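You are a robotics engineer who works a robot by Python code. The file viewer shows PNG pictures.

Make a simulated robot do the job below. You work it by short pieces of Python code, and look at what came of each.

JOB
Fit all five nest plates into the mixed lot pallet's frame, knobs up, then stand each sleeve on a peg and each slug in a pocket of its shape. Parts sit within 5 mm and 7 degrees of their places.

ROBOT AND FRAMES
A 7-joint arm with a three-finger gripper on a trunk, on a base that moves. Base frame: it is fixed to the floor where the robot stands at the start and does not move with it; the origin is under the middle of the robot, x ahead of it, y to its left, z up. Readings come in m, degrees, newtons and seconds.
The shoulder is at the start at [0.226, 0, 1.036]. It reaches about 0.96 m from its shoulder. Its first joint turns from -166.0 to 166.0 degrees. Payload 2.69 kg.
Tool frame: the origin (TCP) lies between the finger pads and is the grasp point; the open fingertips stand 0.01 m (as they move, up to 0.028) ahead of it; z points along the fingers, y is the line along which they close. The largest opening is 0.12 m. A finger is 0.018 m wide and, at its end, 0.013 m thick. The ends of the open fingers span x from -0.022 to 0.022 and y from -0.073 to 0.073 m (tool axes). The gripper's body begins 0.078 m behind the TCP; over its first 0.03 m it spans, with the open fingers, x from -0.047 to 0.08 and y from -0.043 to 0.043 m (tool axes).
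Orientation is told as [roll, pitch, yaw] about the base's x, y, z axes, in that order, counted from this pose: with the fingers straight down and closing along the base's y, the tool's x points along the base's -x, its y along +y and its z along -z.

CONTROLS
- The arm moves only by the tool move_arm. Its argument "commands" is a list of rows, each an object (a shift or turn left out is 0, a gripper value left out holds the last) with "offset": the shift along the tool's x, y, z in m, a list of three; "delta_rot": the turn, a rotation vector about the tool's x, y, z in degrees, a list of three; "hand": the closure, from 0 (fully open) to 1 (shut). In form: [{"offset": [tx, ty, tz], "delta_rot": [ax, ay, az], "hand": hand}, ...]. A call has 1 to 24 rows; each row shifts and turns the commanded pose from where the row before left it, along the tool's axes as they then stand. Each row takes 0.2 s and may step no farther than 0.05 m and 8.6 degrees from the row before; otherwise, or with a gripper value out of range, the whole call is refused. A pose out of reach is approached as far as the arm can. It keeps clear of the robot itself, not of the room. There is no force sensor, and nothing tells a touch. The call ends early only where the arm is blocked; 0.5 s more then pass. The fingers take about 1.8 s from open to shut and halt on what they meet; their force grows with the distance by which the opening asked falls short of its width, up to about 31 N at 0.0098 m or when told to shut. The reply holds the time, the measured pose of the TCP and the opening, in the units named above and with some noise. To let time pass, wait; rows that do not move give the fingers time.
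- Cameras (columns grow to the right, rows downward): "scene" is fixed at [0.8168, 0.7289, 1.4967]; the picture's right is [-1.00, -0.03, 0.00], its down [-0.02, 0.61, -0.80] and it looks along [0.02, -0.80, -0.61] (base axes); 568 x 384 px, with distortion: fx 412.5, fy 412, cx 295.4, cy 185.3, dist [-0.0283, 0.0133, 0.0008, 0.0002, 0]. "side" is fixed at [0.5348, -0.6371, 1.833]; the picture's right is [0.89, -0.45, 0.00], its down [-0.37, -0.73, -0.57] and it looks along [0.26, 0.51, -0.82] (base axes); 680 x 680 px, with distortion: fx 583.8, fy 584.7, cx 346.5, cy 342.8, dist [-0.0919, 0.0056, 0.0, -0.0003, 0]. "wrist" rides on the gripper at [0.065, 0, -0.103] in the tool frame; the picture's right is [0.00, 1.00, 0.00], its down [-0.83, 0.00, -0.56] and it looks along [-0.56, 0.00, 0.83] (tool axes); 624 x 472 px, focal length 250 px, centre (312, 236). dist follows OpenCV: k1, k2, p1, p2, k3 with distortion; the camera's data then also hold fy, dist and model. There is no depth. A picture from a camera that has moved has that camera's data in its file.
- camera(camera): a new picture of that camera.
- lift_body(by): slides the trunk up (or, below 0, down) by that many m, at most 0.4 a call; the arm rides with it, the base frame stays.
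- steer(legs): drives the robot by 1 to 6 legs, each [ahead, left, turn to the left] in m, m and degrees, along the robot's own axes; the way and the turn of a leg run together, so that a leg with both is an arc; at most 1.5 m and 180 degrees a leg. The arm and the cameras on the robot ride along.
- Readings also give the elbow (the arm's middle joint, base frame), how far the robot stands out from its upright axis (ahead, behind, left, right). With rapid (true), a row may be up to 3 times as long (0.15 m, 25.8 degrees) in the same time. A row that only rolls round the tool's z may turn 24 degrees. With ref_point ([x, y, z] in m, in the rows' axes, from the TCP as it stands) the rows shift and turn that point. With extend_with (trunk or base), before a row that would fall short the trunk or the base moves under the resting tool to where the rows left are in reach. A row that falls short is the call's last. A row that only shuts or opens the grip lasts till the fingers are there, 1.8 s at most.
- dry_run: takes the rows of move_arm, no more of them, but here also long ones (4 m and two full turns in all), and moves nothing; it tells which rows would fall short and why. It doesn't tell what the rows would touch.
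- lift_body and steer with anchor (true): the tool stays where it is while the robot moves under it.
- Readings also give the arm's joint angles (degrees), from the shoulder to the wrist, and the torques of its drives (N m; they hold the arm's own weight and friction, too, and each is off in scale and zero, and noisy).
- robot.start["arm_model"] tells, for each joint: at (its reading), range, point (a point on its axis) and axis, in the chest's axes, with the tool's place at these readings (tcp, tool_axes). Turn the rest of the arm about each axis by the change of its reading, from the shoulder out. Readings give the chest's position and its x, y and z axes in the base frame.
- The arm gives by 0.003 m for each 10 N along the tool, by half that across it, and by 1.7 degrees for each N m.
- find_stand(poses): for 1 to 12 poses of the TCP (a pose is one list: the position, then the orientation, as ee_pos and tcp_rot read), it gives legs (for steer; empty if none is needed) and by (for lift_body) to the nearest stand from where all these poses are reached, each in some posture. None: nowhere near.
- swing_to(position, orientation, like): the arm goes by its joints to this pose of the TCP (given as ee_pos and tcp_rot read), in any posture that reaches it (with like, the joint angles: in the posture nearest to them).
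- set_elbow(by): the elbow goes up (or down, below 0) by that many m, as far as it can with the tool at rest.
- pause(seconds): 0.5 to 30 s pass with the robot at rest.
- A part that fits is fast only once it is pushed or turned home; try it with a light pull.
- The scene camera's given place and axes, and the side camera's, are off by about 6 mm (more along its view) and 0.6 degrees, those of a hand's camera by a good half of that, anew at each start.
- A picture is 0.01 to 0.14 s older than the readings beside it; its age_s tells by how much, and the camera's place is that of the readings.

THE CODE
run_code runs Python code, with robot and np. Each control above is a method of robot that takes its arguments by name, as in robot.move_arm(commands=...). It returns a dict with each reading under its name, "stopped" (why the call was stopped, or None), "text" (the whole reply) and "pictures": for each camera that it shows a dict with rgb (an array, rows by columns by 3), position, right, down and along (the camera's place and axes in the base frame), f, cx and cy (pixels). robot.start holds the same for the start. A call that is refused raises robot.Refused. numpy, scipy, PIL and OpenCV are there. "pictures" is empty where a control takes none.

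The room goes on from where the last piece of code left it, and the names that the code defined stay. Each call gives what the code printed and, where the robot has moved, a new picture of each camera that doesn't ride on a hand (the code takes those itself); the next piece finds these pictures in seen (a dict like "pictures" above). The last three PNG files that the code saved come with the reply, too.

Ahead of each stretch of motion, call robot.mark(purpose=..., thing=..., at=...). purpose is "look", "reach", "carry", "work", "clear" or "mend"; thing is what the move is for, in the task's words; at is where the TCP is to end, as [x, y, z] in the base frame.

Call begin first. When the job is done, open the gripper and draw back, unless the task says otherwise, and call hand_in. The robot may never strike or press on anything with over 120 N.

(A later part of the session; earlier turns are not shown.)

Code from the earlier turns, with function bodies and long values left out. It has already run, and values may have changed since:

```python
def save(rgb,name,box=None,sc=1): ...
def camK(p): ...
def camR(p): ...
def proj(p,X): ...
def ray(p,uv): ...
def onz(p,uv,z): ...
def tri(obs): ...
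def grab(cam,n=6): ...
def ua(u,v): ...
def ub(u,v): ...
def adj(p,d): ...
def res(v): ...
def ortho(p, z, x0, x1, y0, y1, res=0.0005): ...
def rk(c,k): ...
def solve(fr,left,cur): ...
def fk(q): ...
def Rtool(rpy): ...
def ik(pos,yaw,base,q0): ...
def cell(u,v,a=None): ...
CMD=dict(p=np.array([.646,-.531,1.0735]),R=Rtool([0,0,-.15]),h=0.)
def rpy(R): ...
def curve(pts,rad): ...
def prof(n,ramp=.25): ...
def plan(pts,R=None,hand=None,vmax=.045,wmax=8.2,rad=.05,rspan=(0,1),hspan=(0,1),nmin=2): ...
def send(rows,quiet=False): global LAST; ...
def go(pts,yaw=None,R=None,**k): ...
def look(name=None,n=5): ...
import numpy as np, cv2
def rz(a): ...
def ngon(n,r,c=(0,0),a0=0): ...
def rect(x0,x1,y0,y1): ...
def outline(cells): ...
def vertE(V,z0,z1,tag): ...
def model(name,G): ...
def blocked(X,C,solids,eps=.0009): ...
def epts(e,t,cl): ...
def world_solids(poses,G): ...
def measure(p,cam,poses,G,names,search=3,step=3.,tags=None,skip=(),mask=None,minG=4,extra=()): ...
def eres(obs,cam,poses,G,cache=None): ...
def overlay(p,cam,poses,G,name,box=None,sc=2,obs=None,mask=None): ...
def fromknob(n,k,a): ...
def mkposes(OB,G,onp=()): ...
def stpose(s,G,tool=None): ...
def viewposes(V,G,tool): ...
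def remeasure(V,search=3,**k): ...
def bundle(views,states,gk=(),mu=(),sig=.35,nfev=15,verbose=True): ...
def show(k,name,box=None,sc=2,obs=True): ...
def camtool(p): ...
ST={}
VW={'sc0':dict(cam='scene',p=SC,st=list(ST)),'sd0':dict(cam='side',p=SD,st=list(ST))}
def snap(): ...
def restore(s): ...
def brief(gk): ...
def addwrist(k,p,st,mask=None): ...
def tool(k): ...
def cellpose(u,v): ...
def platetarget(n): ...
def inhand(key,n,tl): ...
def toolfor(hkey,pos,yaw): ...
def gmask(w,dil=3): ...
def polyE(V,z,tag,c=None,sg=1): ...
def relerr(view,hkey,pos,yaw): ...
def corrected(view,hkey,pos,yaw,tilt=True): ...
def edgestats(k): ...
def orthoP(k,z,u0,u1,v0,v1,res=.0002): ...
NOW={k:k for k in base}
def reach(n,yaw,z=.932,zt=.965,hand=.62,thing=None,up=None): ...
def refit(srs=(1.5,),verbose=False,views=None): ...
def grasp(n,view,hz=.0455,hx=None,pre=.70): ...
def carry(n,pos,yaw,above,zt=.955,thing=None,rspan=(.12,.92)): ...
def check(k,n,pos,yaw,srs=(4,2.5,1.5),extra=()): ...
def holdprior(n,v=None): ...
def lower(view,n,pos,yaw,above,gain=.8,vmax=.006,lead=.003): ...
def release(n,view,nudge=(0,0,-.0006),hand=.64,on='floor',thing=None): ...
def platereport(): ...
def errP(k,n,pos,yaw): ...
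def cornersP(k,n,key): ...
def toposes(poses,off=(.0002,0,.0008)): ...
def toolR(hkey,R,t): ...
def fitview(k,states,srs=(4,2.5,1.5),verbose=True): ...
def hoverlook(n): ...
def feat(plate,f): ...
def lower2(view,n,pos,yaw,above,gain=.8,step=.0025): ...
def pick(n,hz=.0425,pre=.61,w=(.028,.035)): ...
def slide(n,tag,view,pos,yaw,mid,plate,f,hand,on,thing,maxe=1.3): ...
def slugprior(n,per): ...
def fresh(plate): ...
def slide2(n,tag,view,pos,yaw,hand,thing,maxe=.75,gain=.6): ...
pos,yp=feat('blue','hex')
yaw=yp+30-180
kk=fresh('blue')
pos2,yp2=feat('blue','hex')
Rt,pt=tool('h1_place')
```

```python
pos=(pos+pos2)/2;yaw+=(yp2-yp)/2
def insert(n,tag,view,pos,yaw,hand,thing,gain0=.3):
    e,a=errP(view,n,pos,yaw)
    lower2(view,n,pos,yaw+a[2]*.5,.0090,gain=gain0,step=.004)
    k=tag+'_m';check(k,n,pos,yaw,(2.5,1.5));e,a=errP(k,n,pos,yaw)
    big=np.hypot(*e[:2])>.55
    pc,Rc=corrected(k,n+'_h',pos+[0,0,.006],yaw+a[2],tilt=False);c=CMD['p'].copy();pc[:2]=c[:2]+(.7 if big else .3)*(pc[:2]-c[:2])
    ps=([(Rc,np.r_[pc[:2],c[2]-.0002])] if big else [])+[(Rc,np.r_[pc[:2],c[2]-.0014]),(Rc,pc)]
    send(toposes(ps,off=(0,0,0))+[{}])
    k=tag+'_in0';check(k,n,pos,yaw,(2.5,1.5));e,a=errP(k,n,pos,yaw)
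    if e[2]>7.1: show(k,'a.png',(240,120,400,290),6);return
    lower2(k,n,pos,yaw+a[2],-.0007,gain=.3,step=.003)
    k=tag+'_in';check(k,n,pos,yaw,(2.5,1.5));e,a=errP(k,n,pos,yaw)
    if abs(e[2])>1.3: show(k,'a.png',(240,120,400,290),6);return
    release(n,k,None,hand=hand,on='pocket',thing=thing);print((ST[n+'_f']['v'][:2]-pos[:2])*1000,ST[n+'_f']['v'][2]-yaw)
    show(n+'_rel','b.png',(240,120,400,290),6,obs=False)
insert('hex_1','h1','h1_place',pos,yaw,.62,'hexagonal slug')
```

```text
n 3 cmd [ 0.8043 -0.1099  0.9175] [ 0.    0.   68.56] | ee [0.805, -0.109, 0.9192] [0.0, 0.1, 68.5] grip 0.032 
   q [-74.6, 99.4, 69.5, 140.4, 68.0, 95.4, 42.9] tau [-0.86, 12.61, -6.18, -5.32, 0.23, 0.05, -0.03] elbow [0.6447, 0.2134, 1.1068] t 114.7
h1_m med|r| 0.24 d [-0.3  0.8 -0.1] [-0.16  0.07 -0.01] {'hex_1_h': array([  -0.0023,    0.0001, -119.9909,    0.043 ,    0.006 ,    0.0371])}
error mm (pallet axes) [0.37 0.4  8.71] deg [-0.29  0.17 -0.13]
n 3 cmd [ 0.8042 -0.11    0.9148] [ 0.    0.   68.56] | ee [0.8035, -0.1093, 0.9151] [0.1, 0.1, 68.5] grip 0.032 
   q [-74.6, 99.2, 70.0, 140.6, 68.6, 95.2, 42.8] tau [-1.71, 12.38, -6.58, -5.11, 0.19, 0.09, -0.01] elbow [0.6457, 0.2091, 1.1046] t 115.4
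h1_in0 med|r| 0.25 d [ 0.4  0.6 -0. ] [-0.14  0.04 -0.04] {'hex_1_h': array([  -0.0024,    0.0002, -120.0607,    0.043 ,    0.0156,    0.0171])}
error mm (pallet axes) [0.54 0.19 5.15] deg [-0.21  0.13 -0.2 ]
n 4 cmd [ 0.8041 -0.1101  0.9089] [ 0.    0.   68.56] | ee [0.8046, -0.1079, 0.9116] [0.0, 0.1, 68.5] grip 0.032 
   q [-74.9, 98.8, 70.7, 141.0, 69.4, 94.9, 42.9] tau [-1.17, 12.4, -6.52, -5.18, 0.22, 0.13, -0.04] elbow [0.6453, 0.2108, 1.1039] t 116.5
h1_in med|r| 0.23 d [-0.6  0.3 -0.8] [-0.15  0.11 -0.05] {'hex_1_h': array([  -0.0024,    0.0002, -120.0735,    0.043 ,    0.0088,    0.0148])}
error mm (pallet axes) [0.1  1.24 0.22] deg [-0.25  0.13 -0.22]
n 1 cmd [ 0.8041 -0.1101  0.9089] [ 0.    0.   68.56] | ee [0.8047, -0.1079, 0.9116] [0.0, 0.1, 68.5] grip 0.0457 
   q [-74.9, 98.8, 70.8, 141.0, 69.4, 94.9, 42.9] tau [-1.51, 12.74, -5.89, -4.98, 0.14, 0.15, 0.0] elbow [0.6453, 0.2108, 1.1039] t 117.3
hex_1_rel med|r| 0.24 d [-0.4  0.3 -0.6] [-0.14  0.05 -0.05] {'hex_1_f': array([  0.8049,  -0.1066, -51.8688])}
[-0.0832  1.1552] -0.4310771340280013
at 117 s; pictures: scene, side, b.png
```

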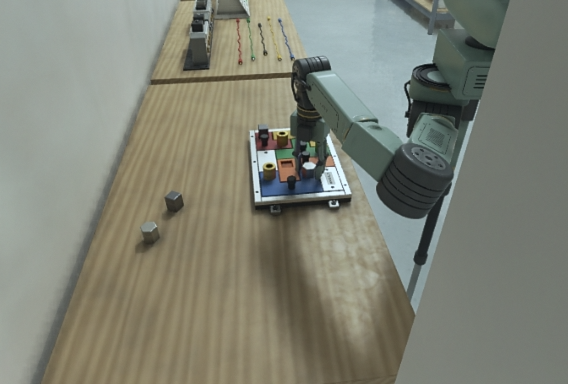

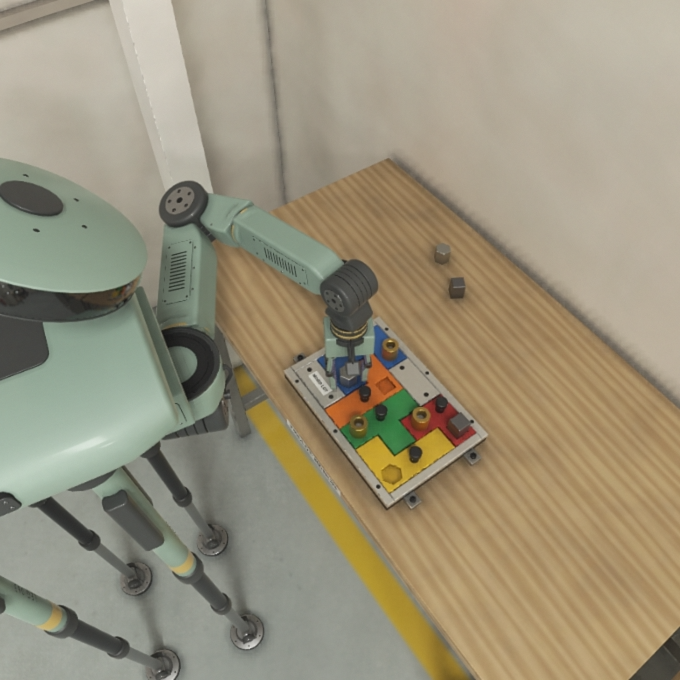

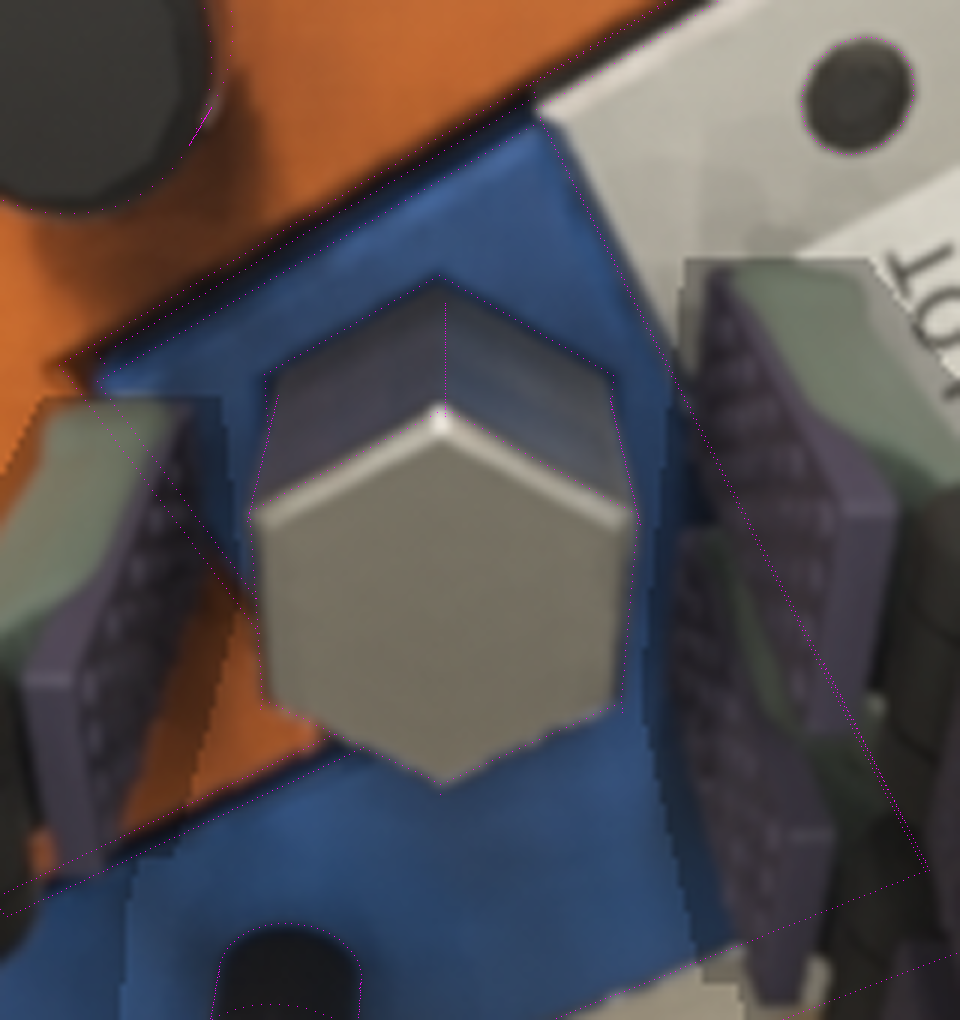

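```python
reach('hex_2',ST['hex_2']['v'][2]+60,z=.926,zt=.972,hand=.54,thing='hexagonal slug')
k=hoverlook('hex_2')
```

```text
every row is in reach
n 15 cmd [1.1515 0.1025 0.926 ] [ 0.   0.  64.5] | ee [1.1487, 0.1013, 0.9254] [0.0, -0.2, 64.5] grip 0.0551 
   q [-45.5, 100.3, 87.0, 51.1, 83.9, 98.7, 109.0] tau [-1.9, 25.84, -6.35, -2.91, 0.26, 0.12, -0.04] elbow [0.7898, 0.1057, 1.1014] t 120.5
hex_2_hover med|r| 0.18 d [1.  1.  0.1] [ 0.05 -0.03  0.04] {'hex_2': array([1.1514, 0.1025, 4.0504])}
change [-0.0002  0.     -0.4537]
at 120 s; pictures: scene, side, a.png
```

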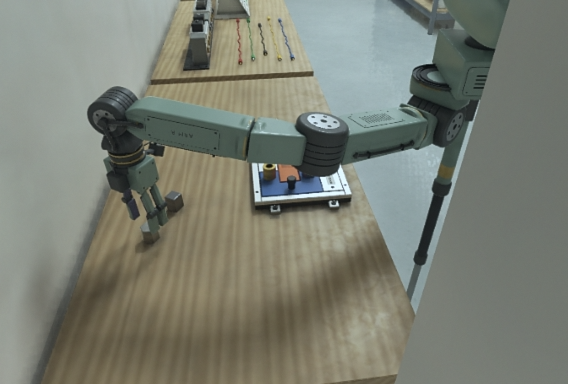

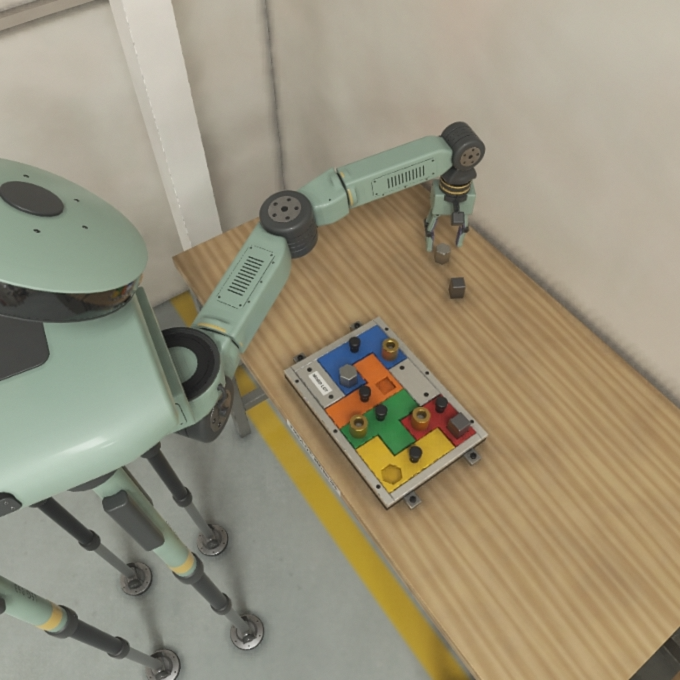

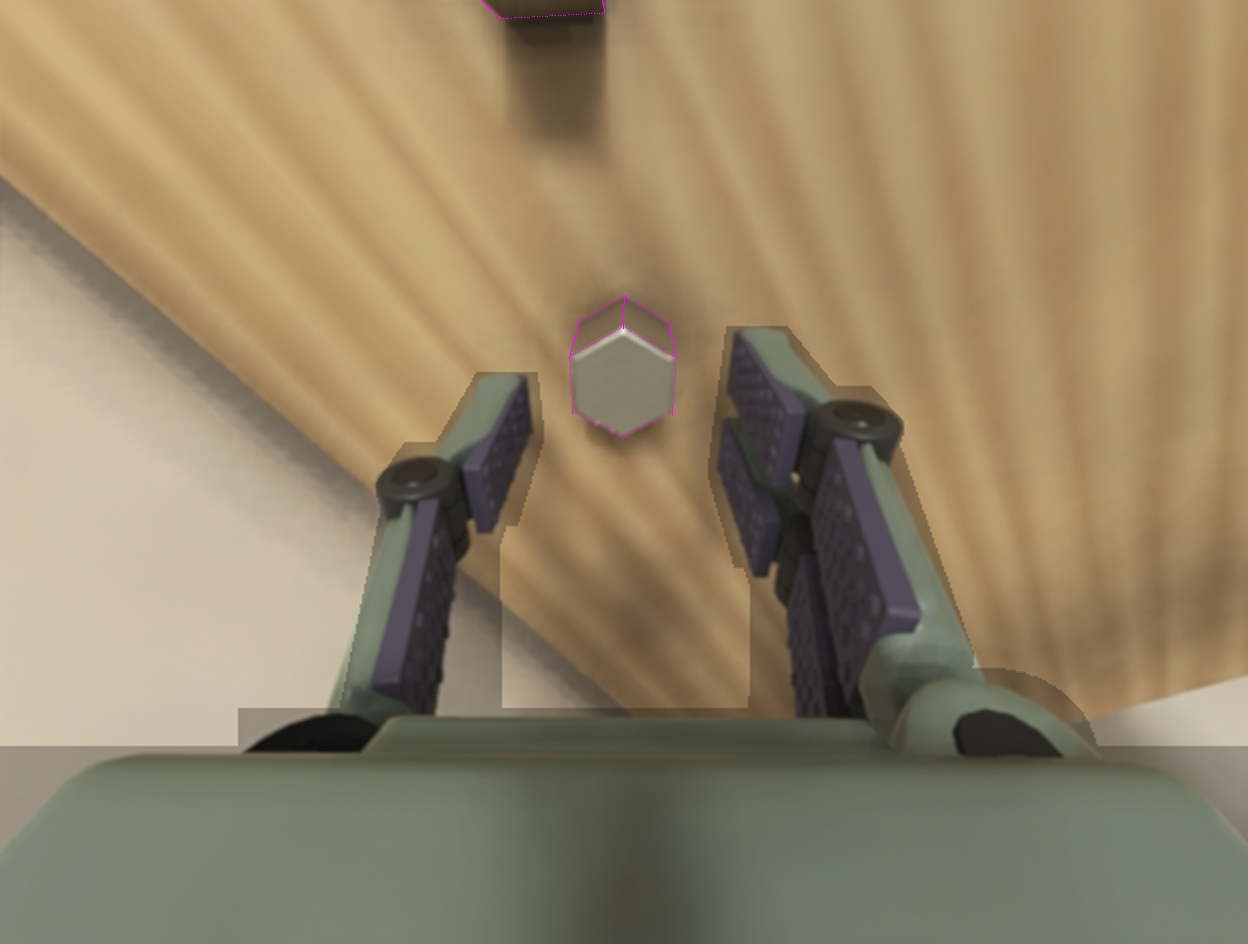

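```python
pick('hex_2',hz=.0445,pre=.61,w=(.028,.035));slugprior('hex_2',60)
pos,yp=feat('yellow','hex');yaw=yp+30-120;print(yaw-ST['hex_2_h']['v'][2])
assert abs(yaw-ST['hex_2_h']['v'][2]-68.7)<3
carry('hex_2',pos,yaw,.0115,.982,thing='hexagonal slug')
kk=fresh('yellow');check('h2_place','hex_2',pos,yaw,extra=[kk]);pos2,yp2=feat('yellow','hex');print((pos2-pos)*1000,yp2-yp);print(errP('h2_place','hex_2',pos2,yaw+yp2-yp));show('h2_place','a.png',(130,20,500,340),3.5)
Rt,pt=tool('h2_place');print((pt-CMD['p'])*1000)
```

```text
shift [ 0.0013 -0.0013 -0.0321]
n 4 cmd [1.1528 0.1012 0.8939] [ 0.   0.  64.5] | ee [1.1515, 0.1013, 0.894] [0.0, -0.3, 64.6] grip 0.032 
   q [-45.8, 98.0, 88.2, 52.5, 84.9, 96.3, 108.2] tau [-1.07, 25.56, -6.25, -2.74, 0.06, 0.27, 0.05] elbow [0.7938, 0.1088, 1.0875] t 122.3
hex_2_grip med|r| 0.31 d [ 0.  -0.   0.5] [ 0.02  0.   -0.  ] {'hex_2_g': array([1.1521, 0.1018, 3.0037])}
{'n': 'hex_2', 'on': 'hand', 'v': array([ -0.0014,  -0.0001, -61.5633,   0.0459,   0.    ,   0.    ])}
69.27827885162014
tool target [ 0.7853 -0.3155  0.9135] [ 0.      0.     69.2783]
n 22 cmd [ 0.7853 -0.3155  0.925 ] [ 0.    0.   69.28] | ee [0.7843, -0.3158, 0.9249] [-0.1, 0.1, 69.2] grip 0.032 
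   q [-35.2, 109.5, 75.2, 132.8, 65.9, 87.0, 11.1] tau [-1.94, 12.6, -7.32, -5.75, 0.2, 0.03, 0.03] elbow [0.8107, 0.0467, 1.1629] t 126.9
h2_place med|r| 0.32 d [ 0.8  0.6 -0.5] [-0.04 -0.1   0.11] {'hex_2_h': array([ -0.0015,   0.0001, -60.7799,   0.0459,   0.0286,   0.0434]), 'yellow_54_f': array([ 0.835 , -0.3071, 98.59  ])}
error mm (pallet axes) [-0.33  0.02 11.03] deg [-0.22 -0.14  0.03]
[-0.1352 -0.286   0.    ] 0.09333192477502905
(array([-0.1518,  0.2827, 11.0339]), array([-0.2227, -0.1424, -0.0665]))
[-0.4201 -0.0144 -0.4873]
at 127 s; pictures: scene, side, a.png
```

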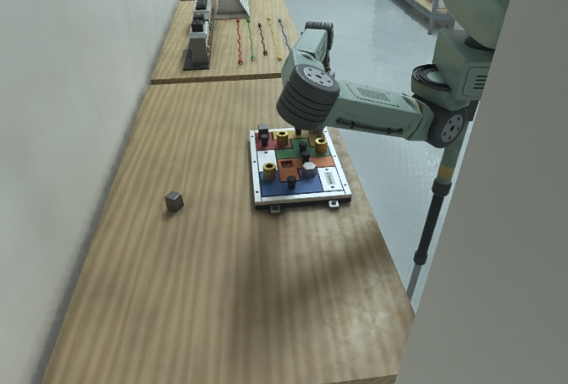

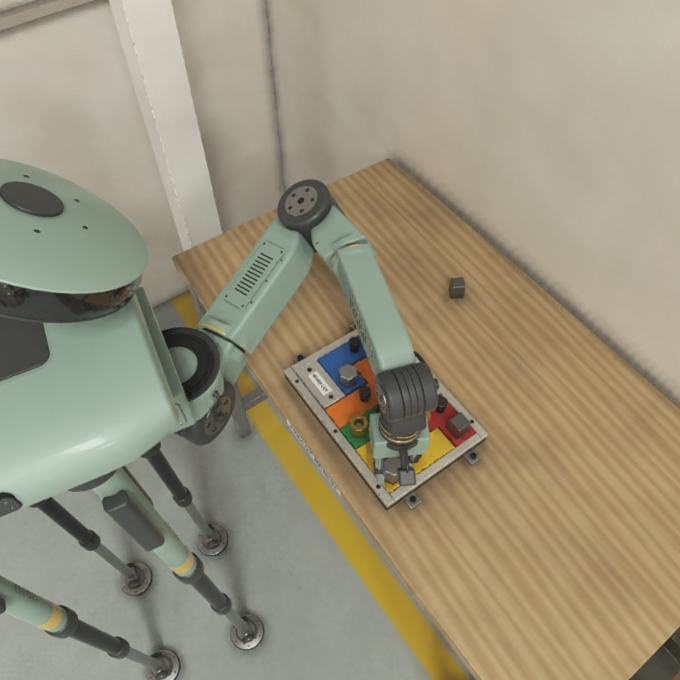

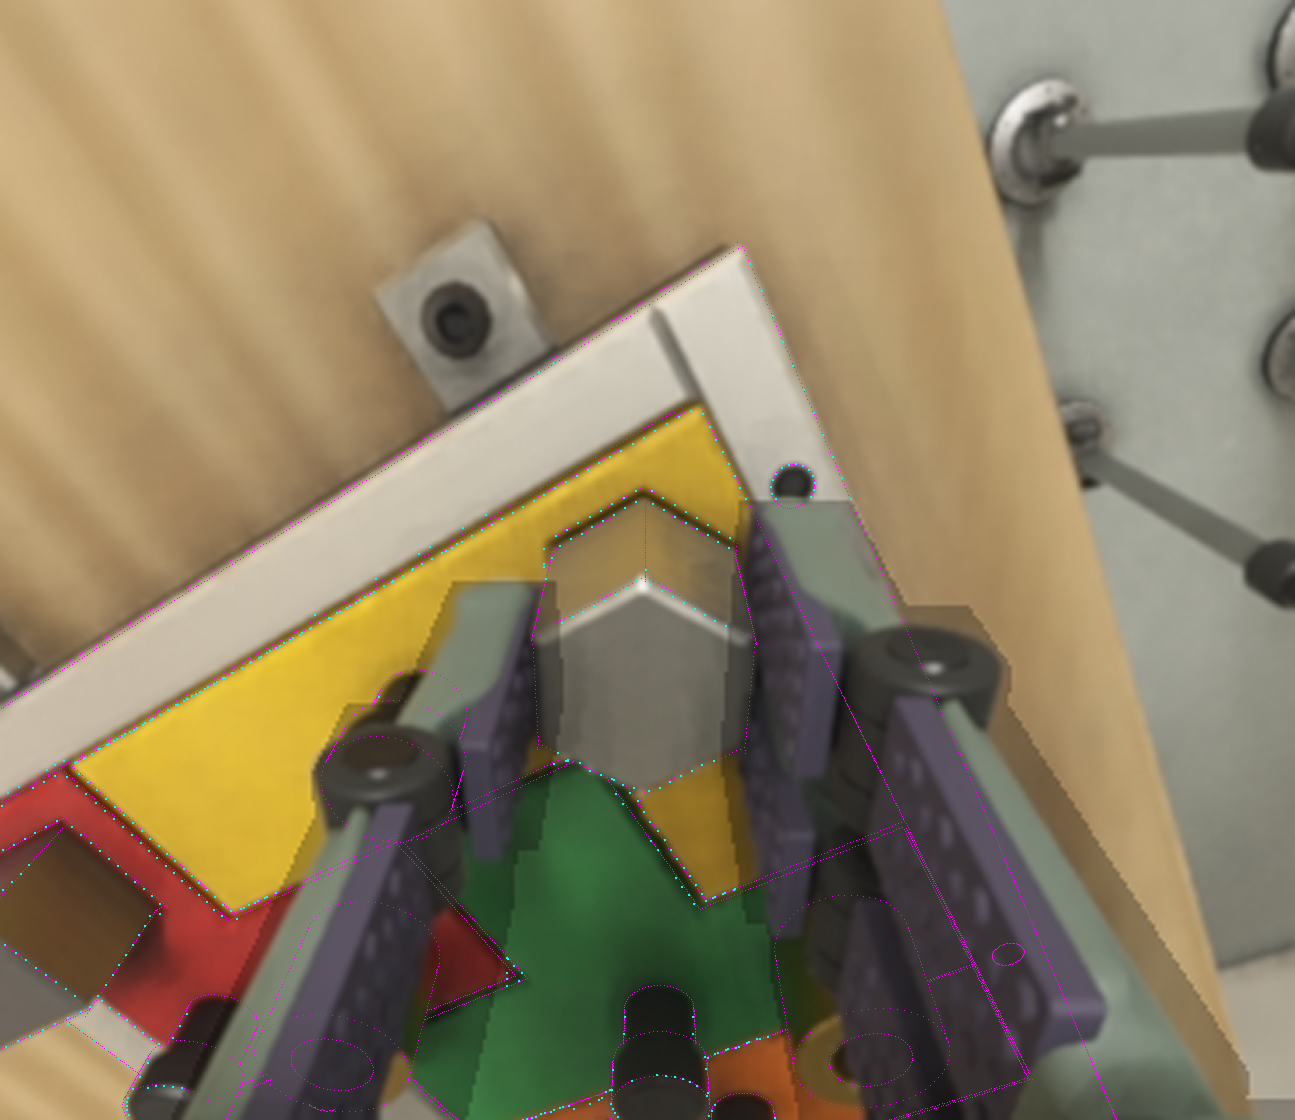

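```python
pos=(pos+pos2)/2;yaw+=(yp2-yp)/2-.3
insert('hex_2','h2','h2_place',pos,yaw,.635,'hexagonal slug')
```

```text
n 3 cmd [ 0.7853 -0.3156  0.9229] [ 0.    0.   69.14] | ee [0.7862, -0.3154, 0.9237] [-0.1, 0.2, 69.2] grip 0.032 
   q [-35.2, 109.3, 75.6, 132.7, 66.3, 86.9, 11.2] tau [-1.41, 12.47, -7.14, -6.17, 0.18, 0.07, 0.03] elbow [0.8123, 0.0441, 1.1644] t 127.6
h2_m med|r| 0.33 d [-0.   0.6 -0.8] [-0.04 -0.07  0.07] {'hex_2_h': array([ -0.0015,   0.0001, -60.8158,   0.0459,   0.0138,   0.0414])}
error mm (pallet axes) [0.75 0.18 9.03] deg [-0.27 -0.08  0.25]
n 4 cmd [ 0.7848 -0.3158  0.9199] [ 0.    0.   69.14] | ee [0.7848, -0.3164, 0.9202] [-0.1, 0.2, 69.2] grip 0.032 
   q [-35.2, 109.3, 75.8, 133.1, 66.5, 86.6, 10.9] tau [-1.67, 12.42, -7.31, -6.19, 0.1, 0.14, 0.05] elbow [0.8136, 0.0469, 1.1615] t 128.5
h2_in0 med|r| 0.38 d [ 0.2  0.9 -0.2] [-0.   -0.12  0.  ] {'hex_2_h': array([ -0.0016,   0.0001, -60.7549,   0.046 ,   0.0169,   0.0248])}
error mm (pallet axes) [-0.45  0.35  6.78] deg [-0.22 -0.16  0.25]
n 5 cmd [ 0.785  -0.3159  0.9124] [ 0.    0.   69.14] | ee [0.7841, -0.3159, 0.9138] [-0.3, 0.0, 69.2] grip 0.032 
   q [-35.0, 109.0, 76.9, 133.7, 67.7, 86.0, 10.6] tau [-0.54, 11.81, -6.59, -5.02, -0.63, -0.16, 0.02] elbow [0.8165, 0.0423, 1.159] t 129.6
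h2_in med|r| 0.42 d [ 0.8  1.2 -0.8] [-0.08 -0.07  0.08] {'hex_2_h': array([ -0.0016,   0.0001, -60.703 ,   0.046 ,   0.0035,   0.0223])}
error mm (pallet axes) [-0.    1.02 -0.84] deg [-0.18 -0.34  0.29]
n 1 cmd [ 0.785  -0.3159  0.9124] [ 0.    0.   69.14] | ee [0.7826, -0.3158, 0.9124] [-0.3, -0.1, 69.2] grip 0.0437 
   q [-35.0, 109.0, 76.9, 133.8, 67.7, 85.9, 10.4] tau [-1.93, 12.05, -6.72, -5.51, 0.09, 0.14, 0.04] elbow [0.8165, 0.0423, 1.159] t 130.2
hex_2_rel med|r| 0.38 d [ 0.7  1.1 -0.2] [-0.05 -0.08  0.01] {'hex_2_f': array([ 0.7852, -0.3138,  8.8877])}
[-0.3896  0.5315] 0.6444167204915452
at 130 s; pictures: scene, side, b.png
```

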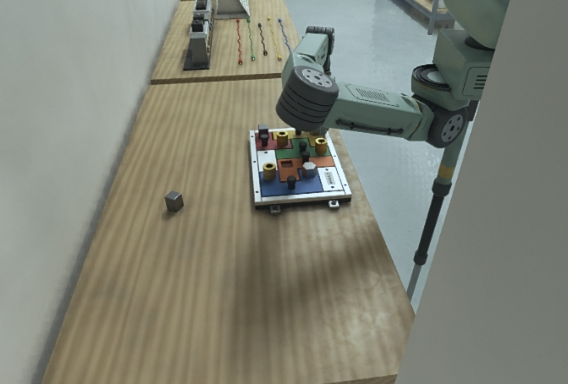

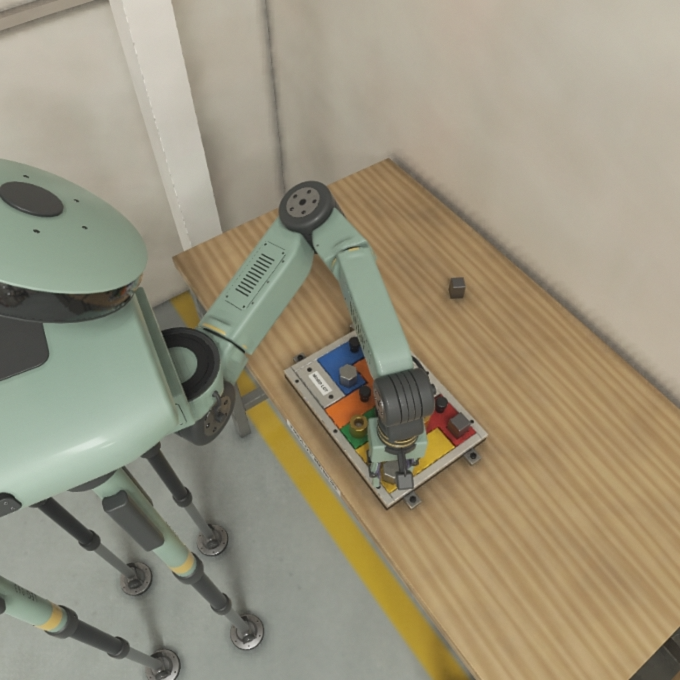

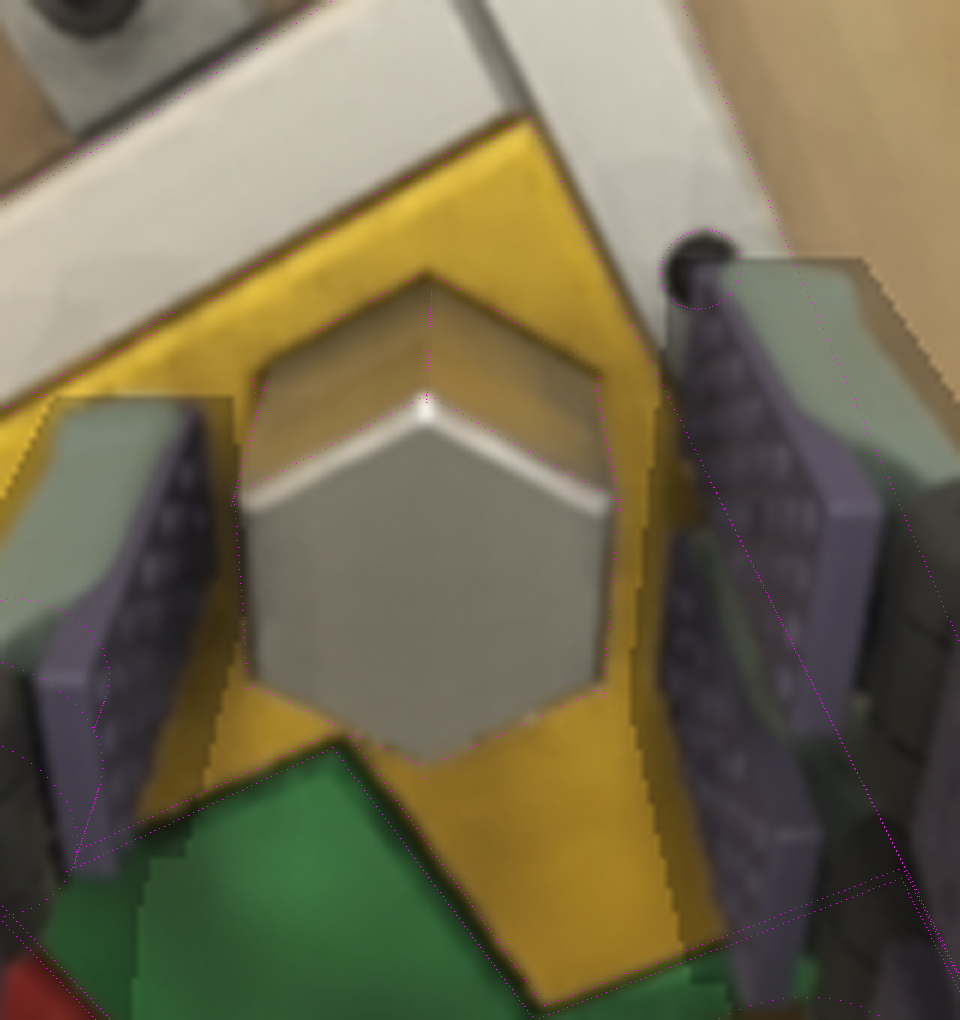

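```python
reach('sq_1',ST['sq_1']['v'][2]+90,z=.929,zt=.982,hand=.56,thing='square slug')
k=hoverlook('sq_1')
```

```text
every row is in reach
n 17 cmd [ 1.1239 -0.0008  0.929 ] [ 0.    0.   66.98] | ee [1.1253, -0.0013, 0.931] [-0.1, 0.2, 67.0] grip 0.0531 
   q [-46.5, 100.1, 83.5, 69.2, 82.7, 99.6, 89.0] tau [-1.79, 23.26, -7.84, -2.55, 0.19, 0.09, -0.03] elbow [0.7868, 0.1119, 1.103] t 133.8
sq_1_hover med|r| 0.18 d [0.  0.  0.1] [-0.  0. -0.] {'sq_1': array([  1.1229,  -0.0016, -23.2148])}
change [-0.001  -0.0008 -0.1898]
at 134 s; pictures: scene, side, a.png
```

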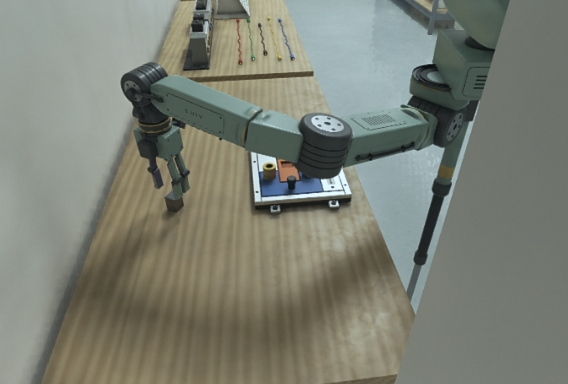

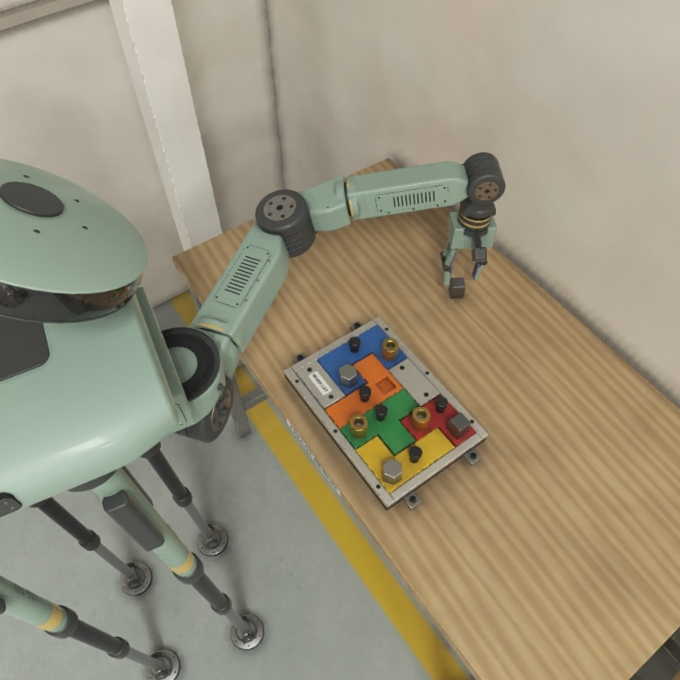

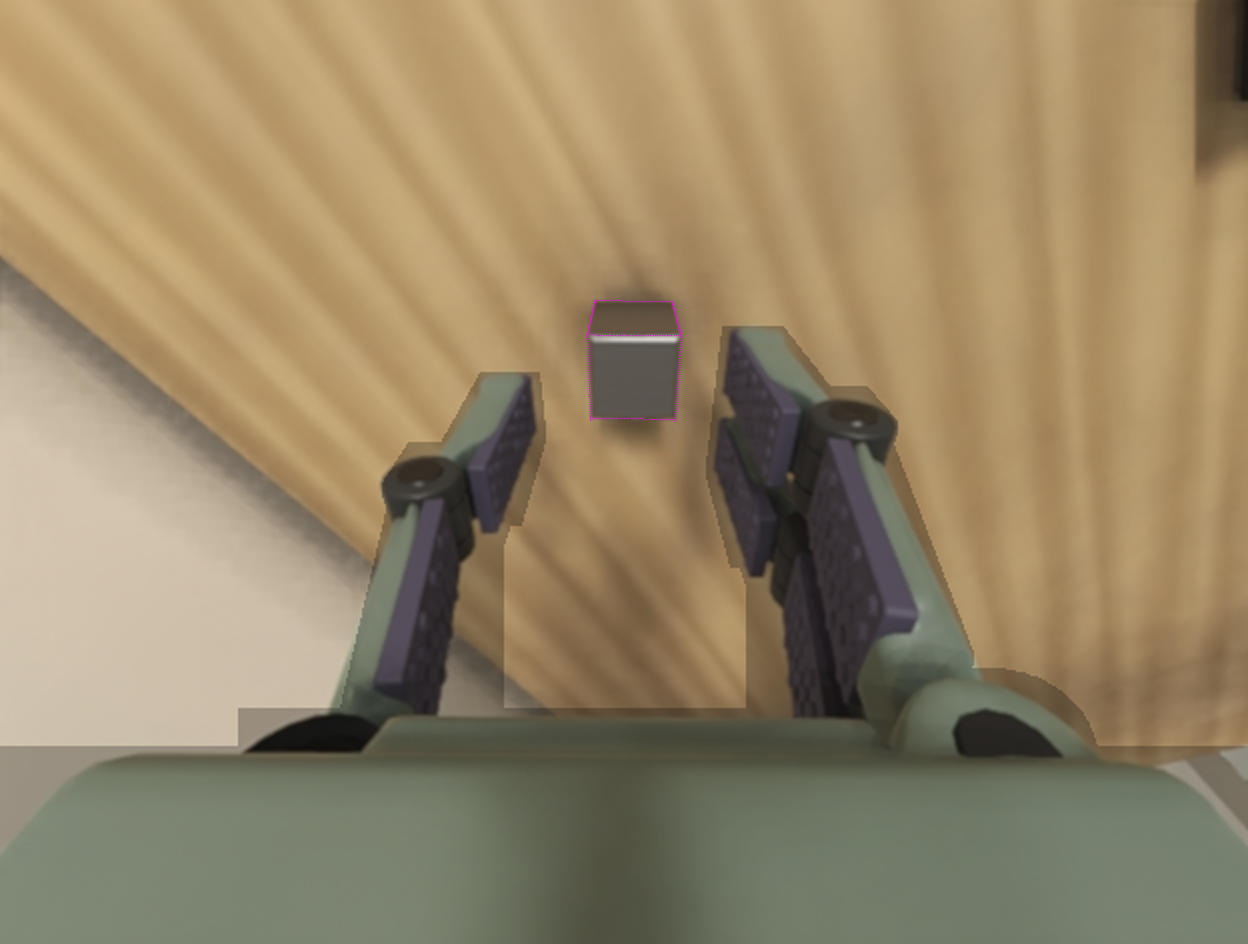

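```python
pick('sq_1',hz=.0455,pre=.645,w=(.024,.031));slugprior('sq_1',90)
kk=fresh('orange');VW['h1_place']['st']=[kk if s=='orange_f' else s for s in VW['h1_place']['st']];print(ST['orange_f']['v']);fitview('h1_place',[kk],(2,1.5))
pos,yp=feat('orange','sq');yaw=yp-90;print(yaw-ST['sq_1_h']['v'][2])
assert abs(yaw-ST['sq_1_h']['v'][2]-8.7)<3
carry('sq_1',pos,yaw,.0115,.982,thing='square slug',rspan=(.12,.8))
kk=fresh('orange');check('q1_place','sq_1',pos,yaw,extra=[kk]);pos2,yp2=feat('orange','sq');print((pos2-pos)*1000,yp2-yp);print(errP('q1_place','sq_1',pos2,yaw+yp2-yp));show('q1_place','a.png',(130,20,500,340),3.5)
Rt,pt=tool('q1_place');print((pt-CMD['p'])*1000)
```

```text
shift [-0.0025 -0.0016 -0.0368]
n 4 cmd [ 1.1214 -0.0023  0.8922] [ 0.    0.   66.98] | ee [1.1235, -0.0009, 0.8923] [-0.2, 0.2, 67.0] grip 0.028 
   q [-47.8, 97.2, 85.3, 72.5, 84.4, 96.4, 87.6] tau [-1.8, 23.05, -8.04, -2.85, 0.26, 0.22, -0.01] elbow [0.7845, 0.1216, 1.0831] t 135.7
sq_1_grip med|r| 0.11 d [-0.  -0.   0.6] [ 0.02 -0.   -0.  ] {'sq_1_g': array([  1.1237,  -0.0007, -22.7232])}
{'n': 'sq_1', 'on': 'hand', 'v': array([ -0.0019,   0.0001, -89.6723,   0.0442,   0.    ,   0.    ])}
[ 0.8133 -0.159   8.5439]
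h1_place med|r| 0.24 d [ 0.4  1.3 -0.4] [-0.11  0.04 -0.07] {'orange_58_f': array([ 0.8131, -0.1591,  8.6407])}
8.476799650705473
tool target [ 0.8607 -0.1521  0.9117] [0.     0.     8.4768]
n 15 cmd [ 0.8607 -0.1521  0.9232] [0.   0.   8.48] | ee [0.8593, -0.1516, 0.9241] [0.1, 0.1, 8.2] grip 0.028 
   q [-62.3, 100.2, 72.9, 130.9, 70.9, 95.9, 100.5] tau [-1.98, 13.59, -7.77, -5.15, 0.1, 0.09, 0.06] elbow [0.7129, 0.1743, 1.1091] t 138.9
q1_place med|r| 0.42 d [-0.2  0.2 -0.1] [ 0.   -0.01 -0.04] {'sq_1_h': array([ -0.0018,   0.0001, -89.7793,   0.0441,  -0.0133,   0.0298]), 'orange_59_f': array([ 0.8129, -0.1597,  9.0244])}
error mm (pallet axes) [-2.29  0.88 11.86] deg [ 0.03  0.14 -0.26]
[-0.3152 -0.2334  0.    ] 0.38375362300525495
(array([-1.9411,  1.0619, 11.8595]), array([ 0.0294,  0.1411, -0.644 ]))
[-2.1457  0.6565  0.2969]
at 139 s; pictures: scene, side, a.png
```

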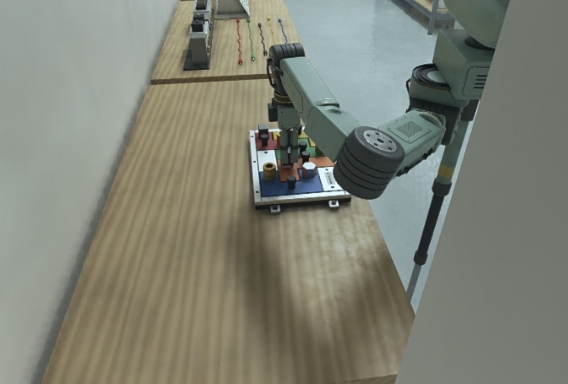

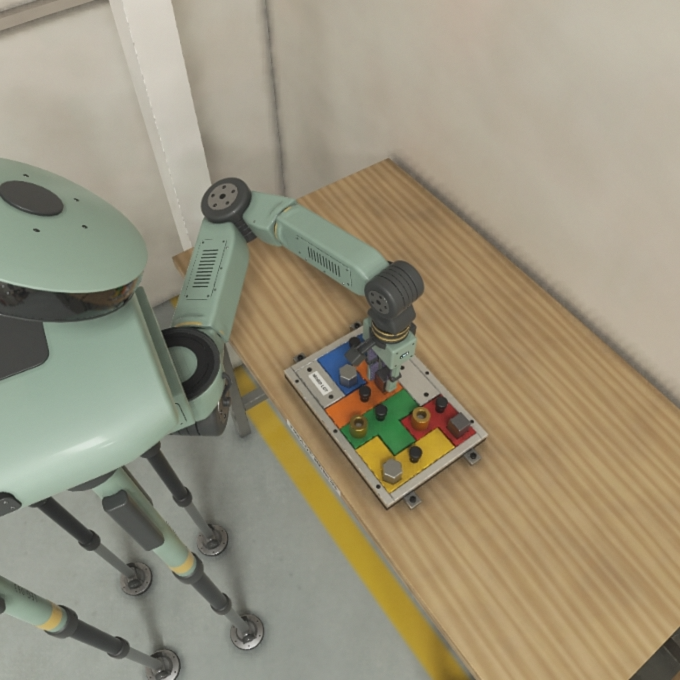

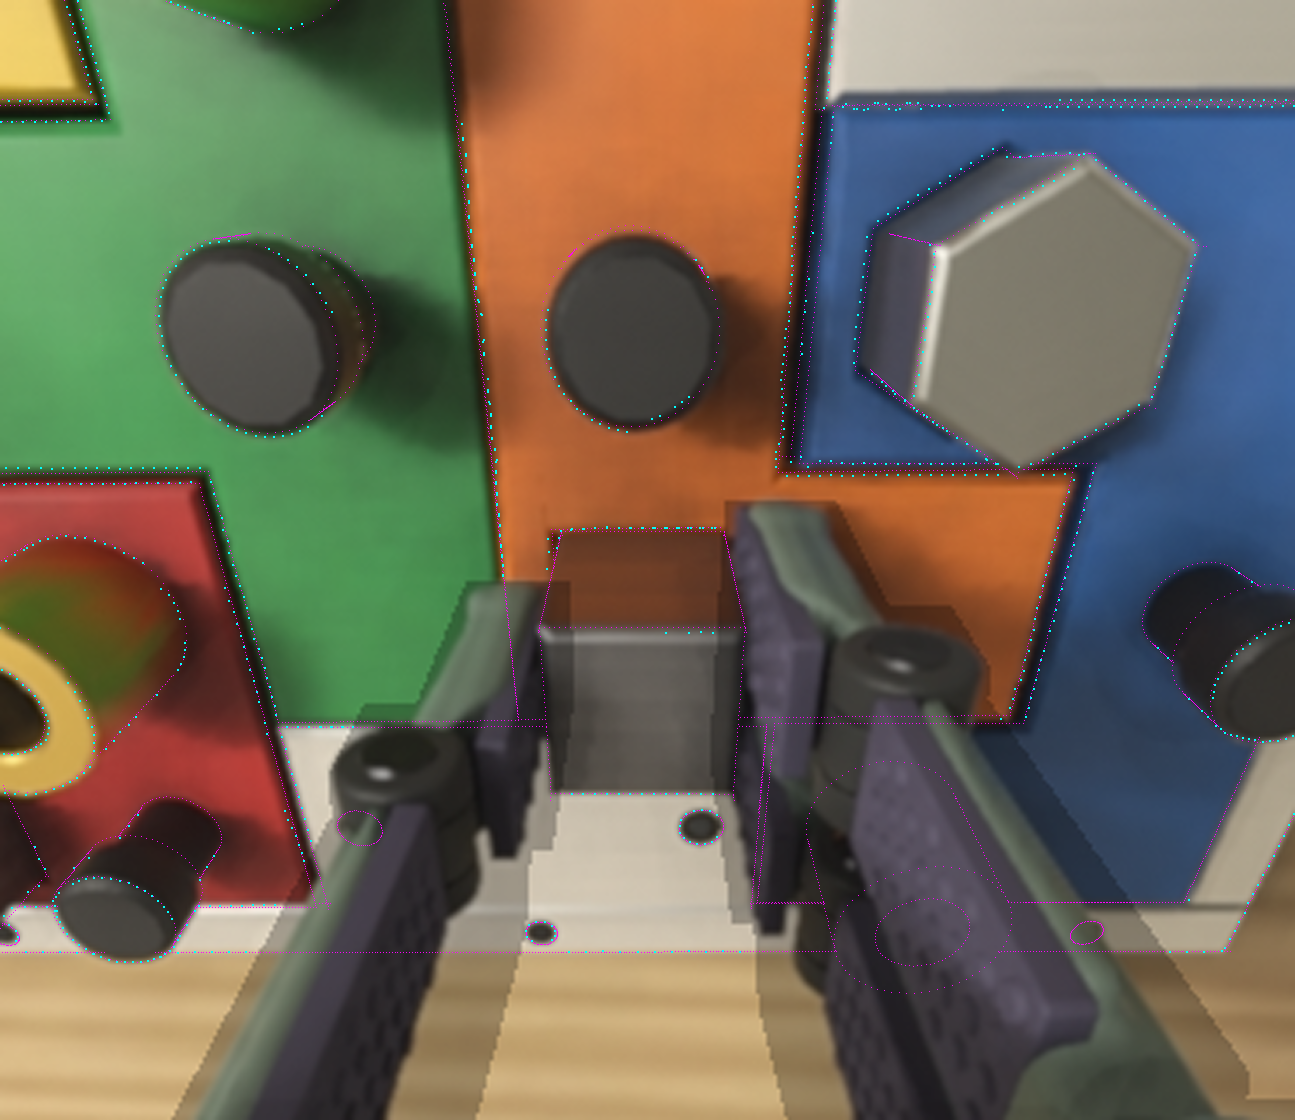

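```python
ST[kk]['v']=ST['orange_58_f']['v'].copy()
others=[fresh(n) for n in('green','blue','red','yellow')]
for s in others+[kk]: ST[s]['prior']=(ST[s]['v'].copy(),np.array([.0004,.0004,.25]))
ST[kk]['prior']=(ST[kk]['v'].copy(),np.array([.0002,.0002,.15]))
V=VW['q1_place'];V['st']=list(NOW.values())
for sr in(2.5,1.5):
    remeasure(V,sr,tags=('screw','fout','knob','sin','stop','knobs','stem','sside'));bundle(['q1_place'],others+[kk,'sq_1_h'],verbose=sr<2)
print(errP('q1_place','sq_1',pos,yaw),(feat('orange','sq')[0]-pos)*1000)
for sr in(1.5,1.2):
    remeasure(V,sr);bundle(['q1_place'],others+[kk,'sq_1_h'],verbose=sr<1.3)
print(errP('q1_place','sq_1',pos,yaw),(feat('orange','sq')[0]-pos)*1000)
show('q1_place','a.png',(240,70,400,290),6)
```

```text
q1_place 671 med|r| 0.28 d [-0.2  0.3 -0.1] [ 0.01 -0.02  0.04]
green_60_f [  0.8211  -0.2071 -81.0541] sd [0.0002 0.0002 0.25  ]
blue_61_f [ 0.8469 -0.0509 98.4782] sd [0.0001 0.0003 0.25  ]
red_62_f [  0.9282  -0.2425 -81.6589] sd [0.0003 0.0002 0.25  ]
yellow_63_f [ 0.8354 -0.3069 98.59  ] sd [0.0001 0.0002 0.25  ]
orange_59_f [ 0.8132 -0.1591  8.6407] sd [0.0002 0.0002 0.15  ]
sq_1_h [ -0.0019   0.0001 -89.7692   0.0442  -0.013    0.0166] sd [0.0002 0.0001 0.2811 0.0002 0.1193 0.1194]
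(array([-2.1523,  0.9648, 11.7858]), array([ 0.0346,  0.1185, -0.1715])) [0.0732 0.0389 0.    ]
q1_place 1291 med|r| 0.24 d [-0.2  0.2 -0.1] [ 0.03 -0.05 -0.01]
green_60_f [  0.821   -0.2073 -81.209 ] sd [0.0001 0.0001 0.0831]
blue_61_f [ 0.8472 -0.0507 98.3949] sd [0.0001 0.0001 0.079 ]
red_62_f [  0.928   -0.2427 -81.3927] sd [0.0001 0.0001 0.1233]
yellow_63_f [ 0.8354 -0.3071 97.9527] sd [0.0001 0.0001 0.0933]
orange_59_f [ 0.8132 -0.1591  8.5738] sd [0.0001 0.0001 0.1027]
sq_1_h [ -0.0017   0.0001 -89.7765   0.0441  -0.0064   0.0235] sd [0.0002 0.0001 0.2797 0.0002 0.1193 0.119 ]
(array([-2.2553,  0.9484, 11.8974]), array([ 0.0484,  0.1036, -0.2307])) [ 0.1145 -0.0237  0.    ]
at 139 s; pictures: a.png
```

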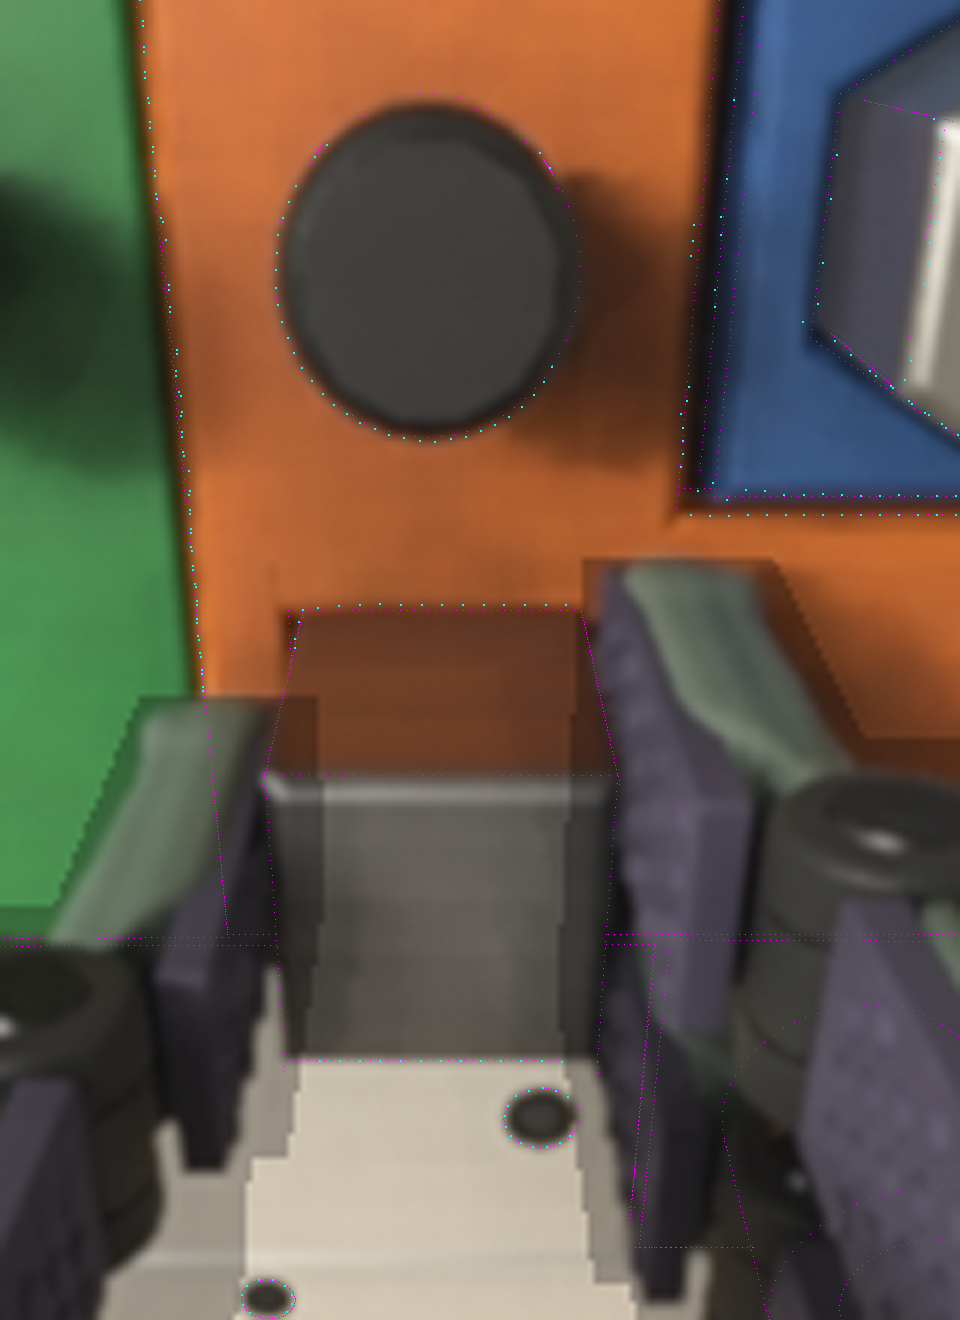

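```python
insert('sq_1','q1','q1_place',pos,yaw,.66,'square slug',gain0=.5)
```

```text
n 3 cmd [ 0.8619 -0.1524  0.9203] [0.   0.   8.59] | ee [0.8619, -0.1514, 0.9202] [0.1, 0.1, 8.2] grip 0.028 
   q [-62.0, 100.0, 73.4, 130.5, 71.4, 95.7, 100.7] tau [-1.86, 13.61, -7.76, -4.62, 0.22, 0.06, 0.06] elbow [0.711, 0.1753, 1.1078] t 139.8
q1_m med|r| 0.28 d [-0.2  0.3  0.3] [ 0.04 -0.01 -0.  ] {'sq_1_h': array([ -0.0019,   0.0001, -89.7983,   0.0442,  -0.0146,   0.0029])}
error mm (pallet axes) [0.69 0.29 8.92] deg [ 0.02  0.11 -0.24]
n 4 cmd [ 0.8614 -0.1526  0.9174] [0.   0.   8.59] | ee [0.8616, -0.1525, 0.9186] [0.0, 0.1, 8.2] grip 0.028 
   q [-62.0, 99.9, 73.7, 130.8, 71.8, 95.5, 100.5] tau [-1.48, 13.36, -7.04, -4.59, -0.14, 0.14, 0.0] elbow [0.7159, 0.1731, 1.1077] t 140.9
q1_in0 med|r| 0.27 d [-0.5  0.1 -0.1] [ 0.03 -0.01  0.02] {'sq_1_h': array([ -0.0019,   0.0001, -89.8033,   0.0442,  -0.0132,   0.013 ])}
error mm (pallet axes) [-0.07 -0.47  6.56] deg [ 0.    0.06 -0.21]
n 5 cmd [ 0.8614 -0.1525  0.9102] [0.   0.   8.59] | ee [0.8605, -0.1524, 0.9119] [0.1, 0.1, 8.2] grip 0.028 
   q [-62.4, 100.4, 74.7, 131.2, 72.0, 94.4, 100.7] tau [-1.45, 13.75, -7.67, -4.57, -0.06, 0.21, 0.02] elbow [0.7117, 0.1768, 1.108] t 141.9
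q1_in med|r| 0.33 d [ 0.1  0.4 -0.3] [ 0.   -0.1   0.02] {'sq_1_h': array([ -0.0019,   0.0001, -89.8052,   0.0442,  -0.0148,   0.0117])}
error mm (pallet axes) [-0.48  0.47  0.06] deg [ 0.05  0.02 -0.21]
n 1 cmd [ 0.8614 -0.1525  0.9102] [0.   0.   8.59] | ee [0.8605, -0.1524, 0.9115] [0.1, 0.1, 8.5] grip 0.0405 
   q [-62.4, 100.4, 74.8, 131.2, 72.1, 94.3, 100.4] tau [-1.36, 13.15, -6.94, -4.6, 0.11, 0.16, 0.04] elbow [0.7117, 0.1768, 1.108] t 142.7
sq_1_rel med|r| 0.33 d [ 0.   0.4 -0.3] [-0.01 -0.04  0.02] {'sq_1_f': array([  0.8616,  -0.1512, -81.5481])}
[-0.9237  0.3642] -0.18878908243297587
at 143 s; pictures: scene, side, b.png
```

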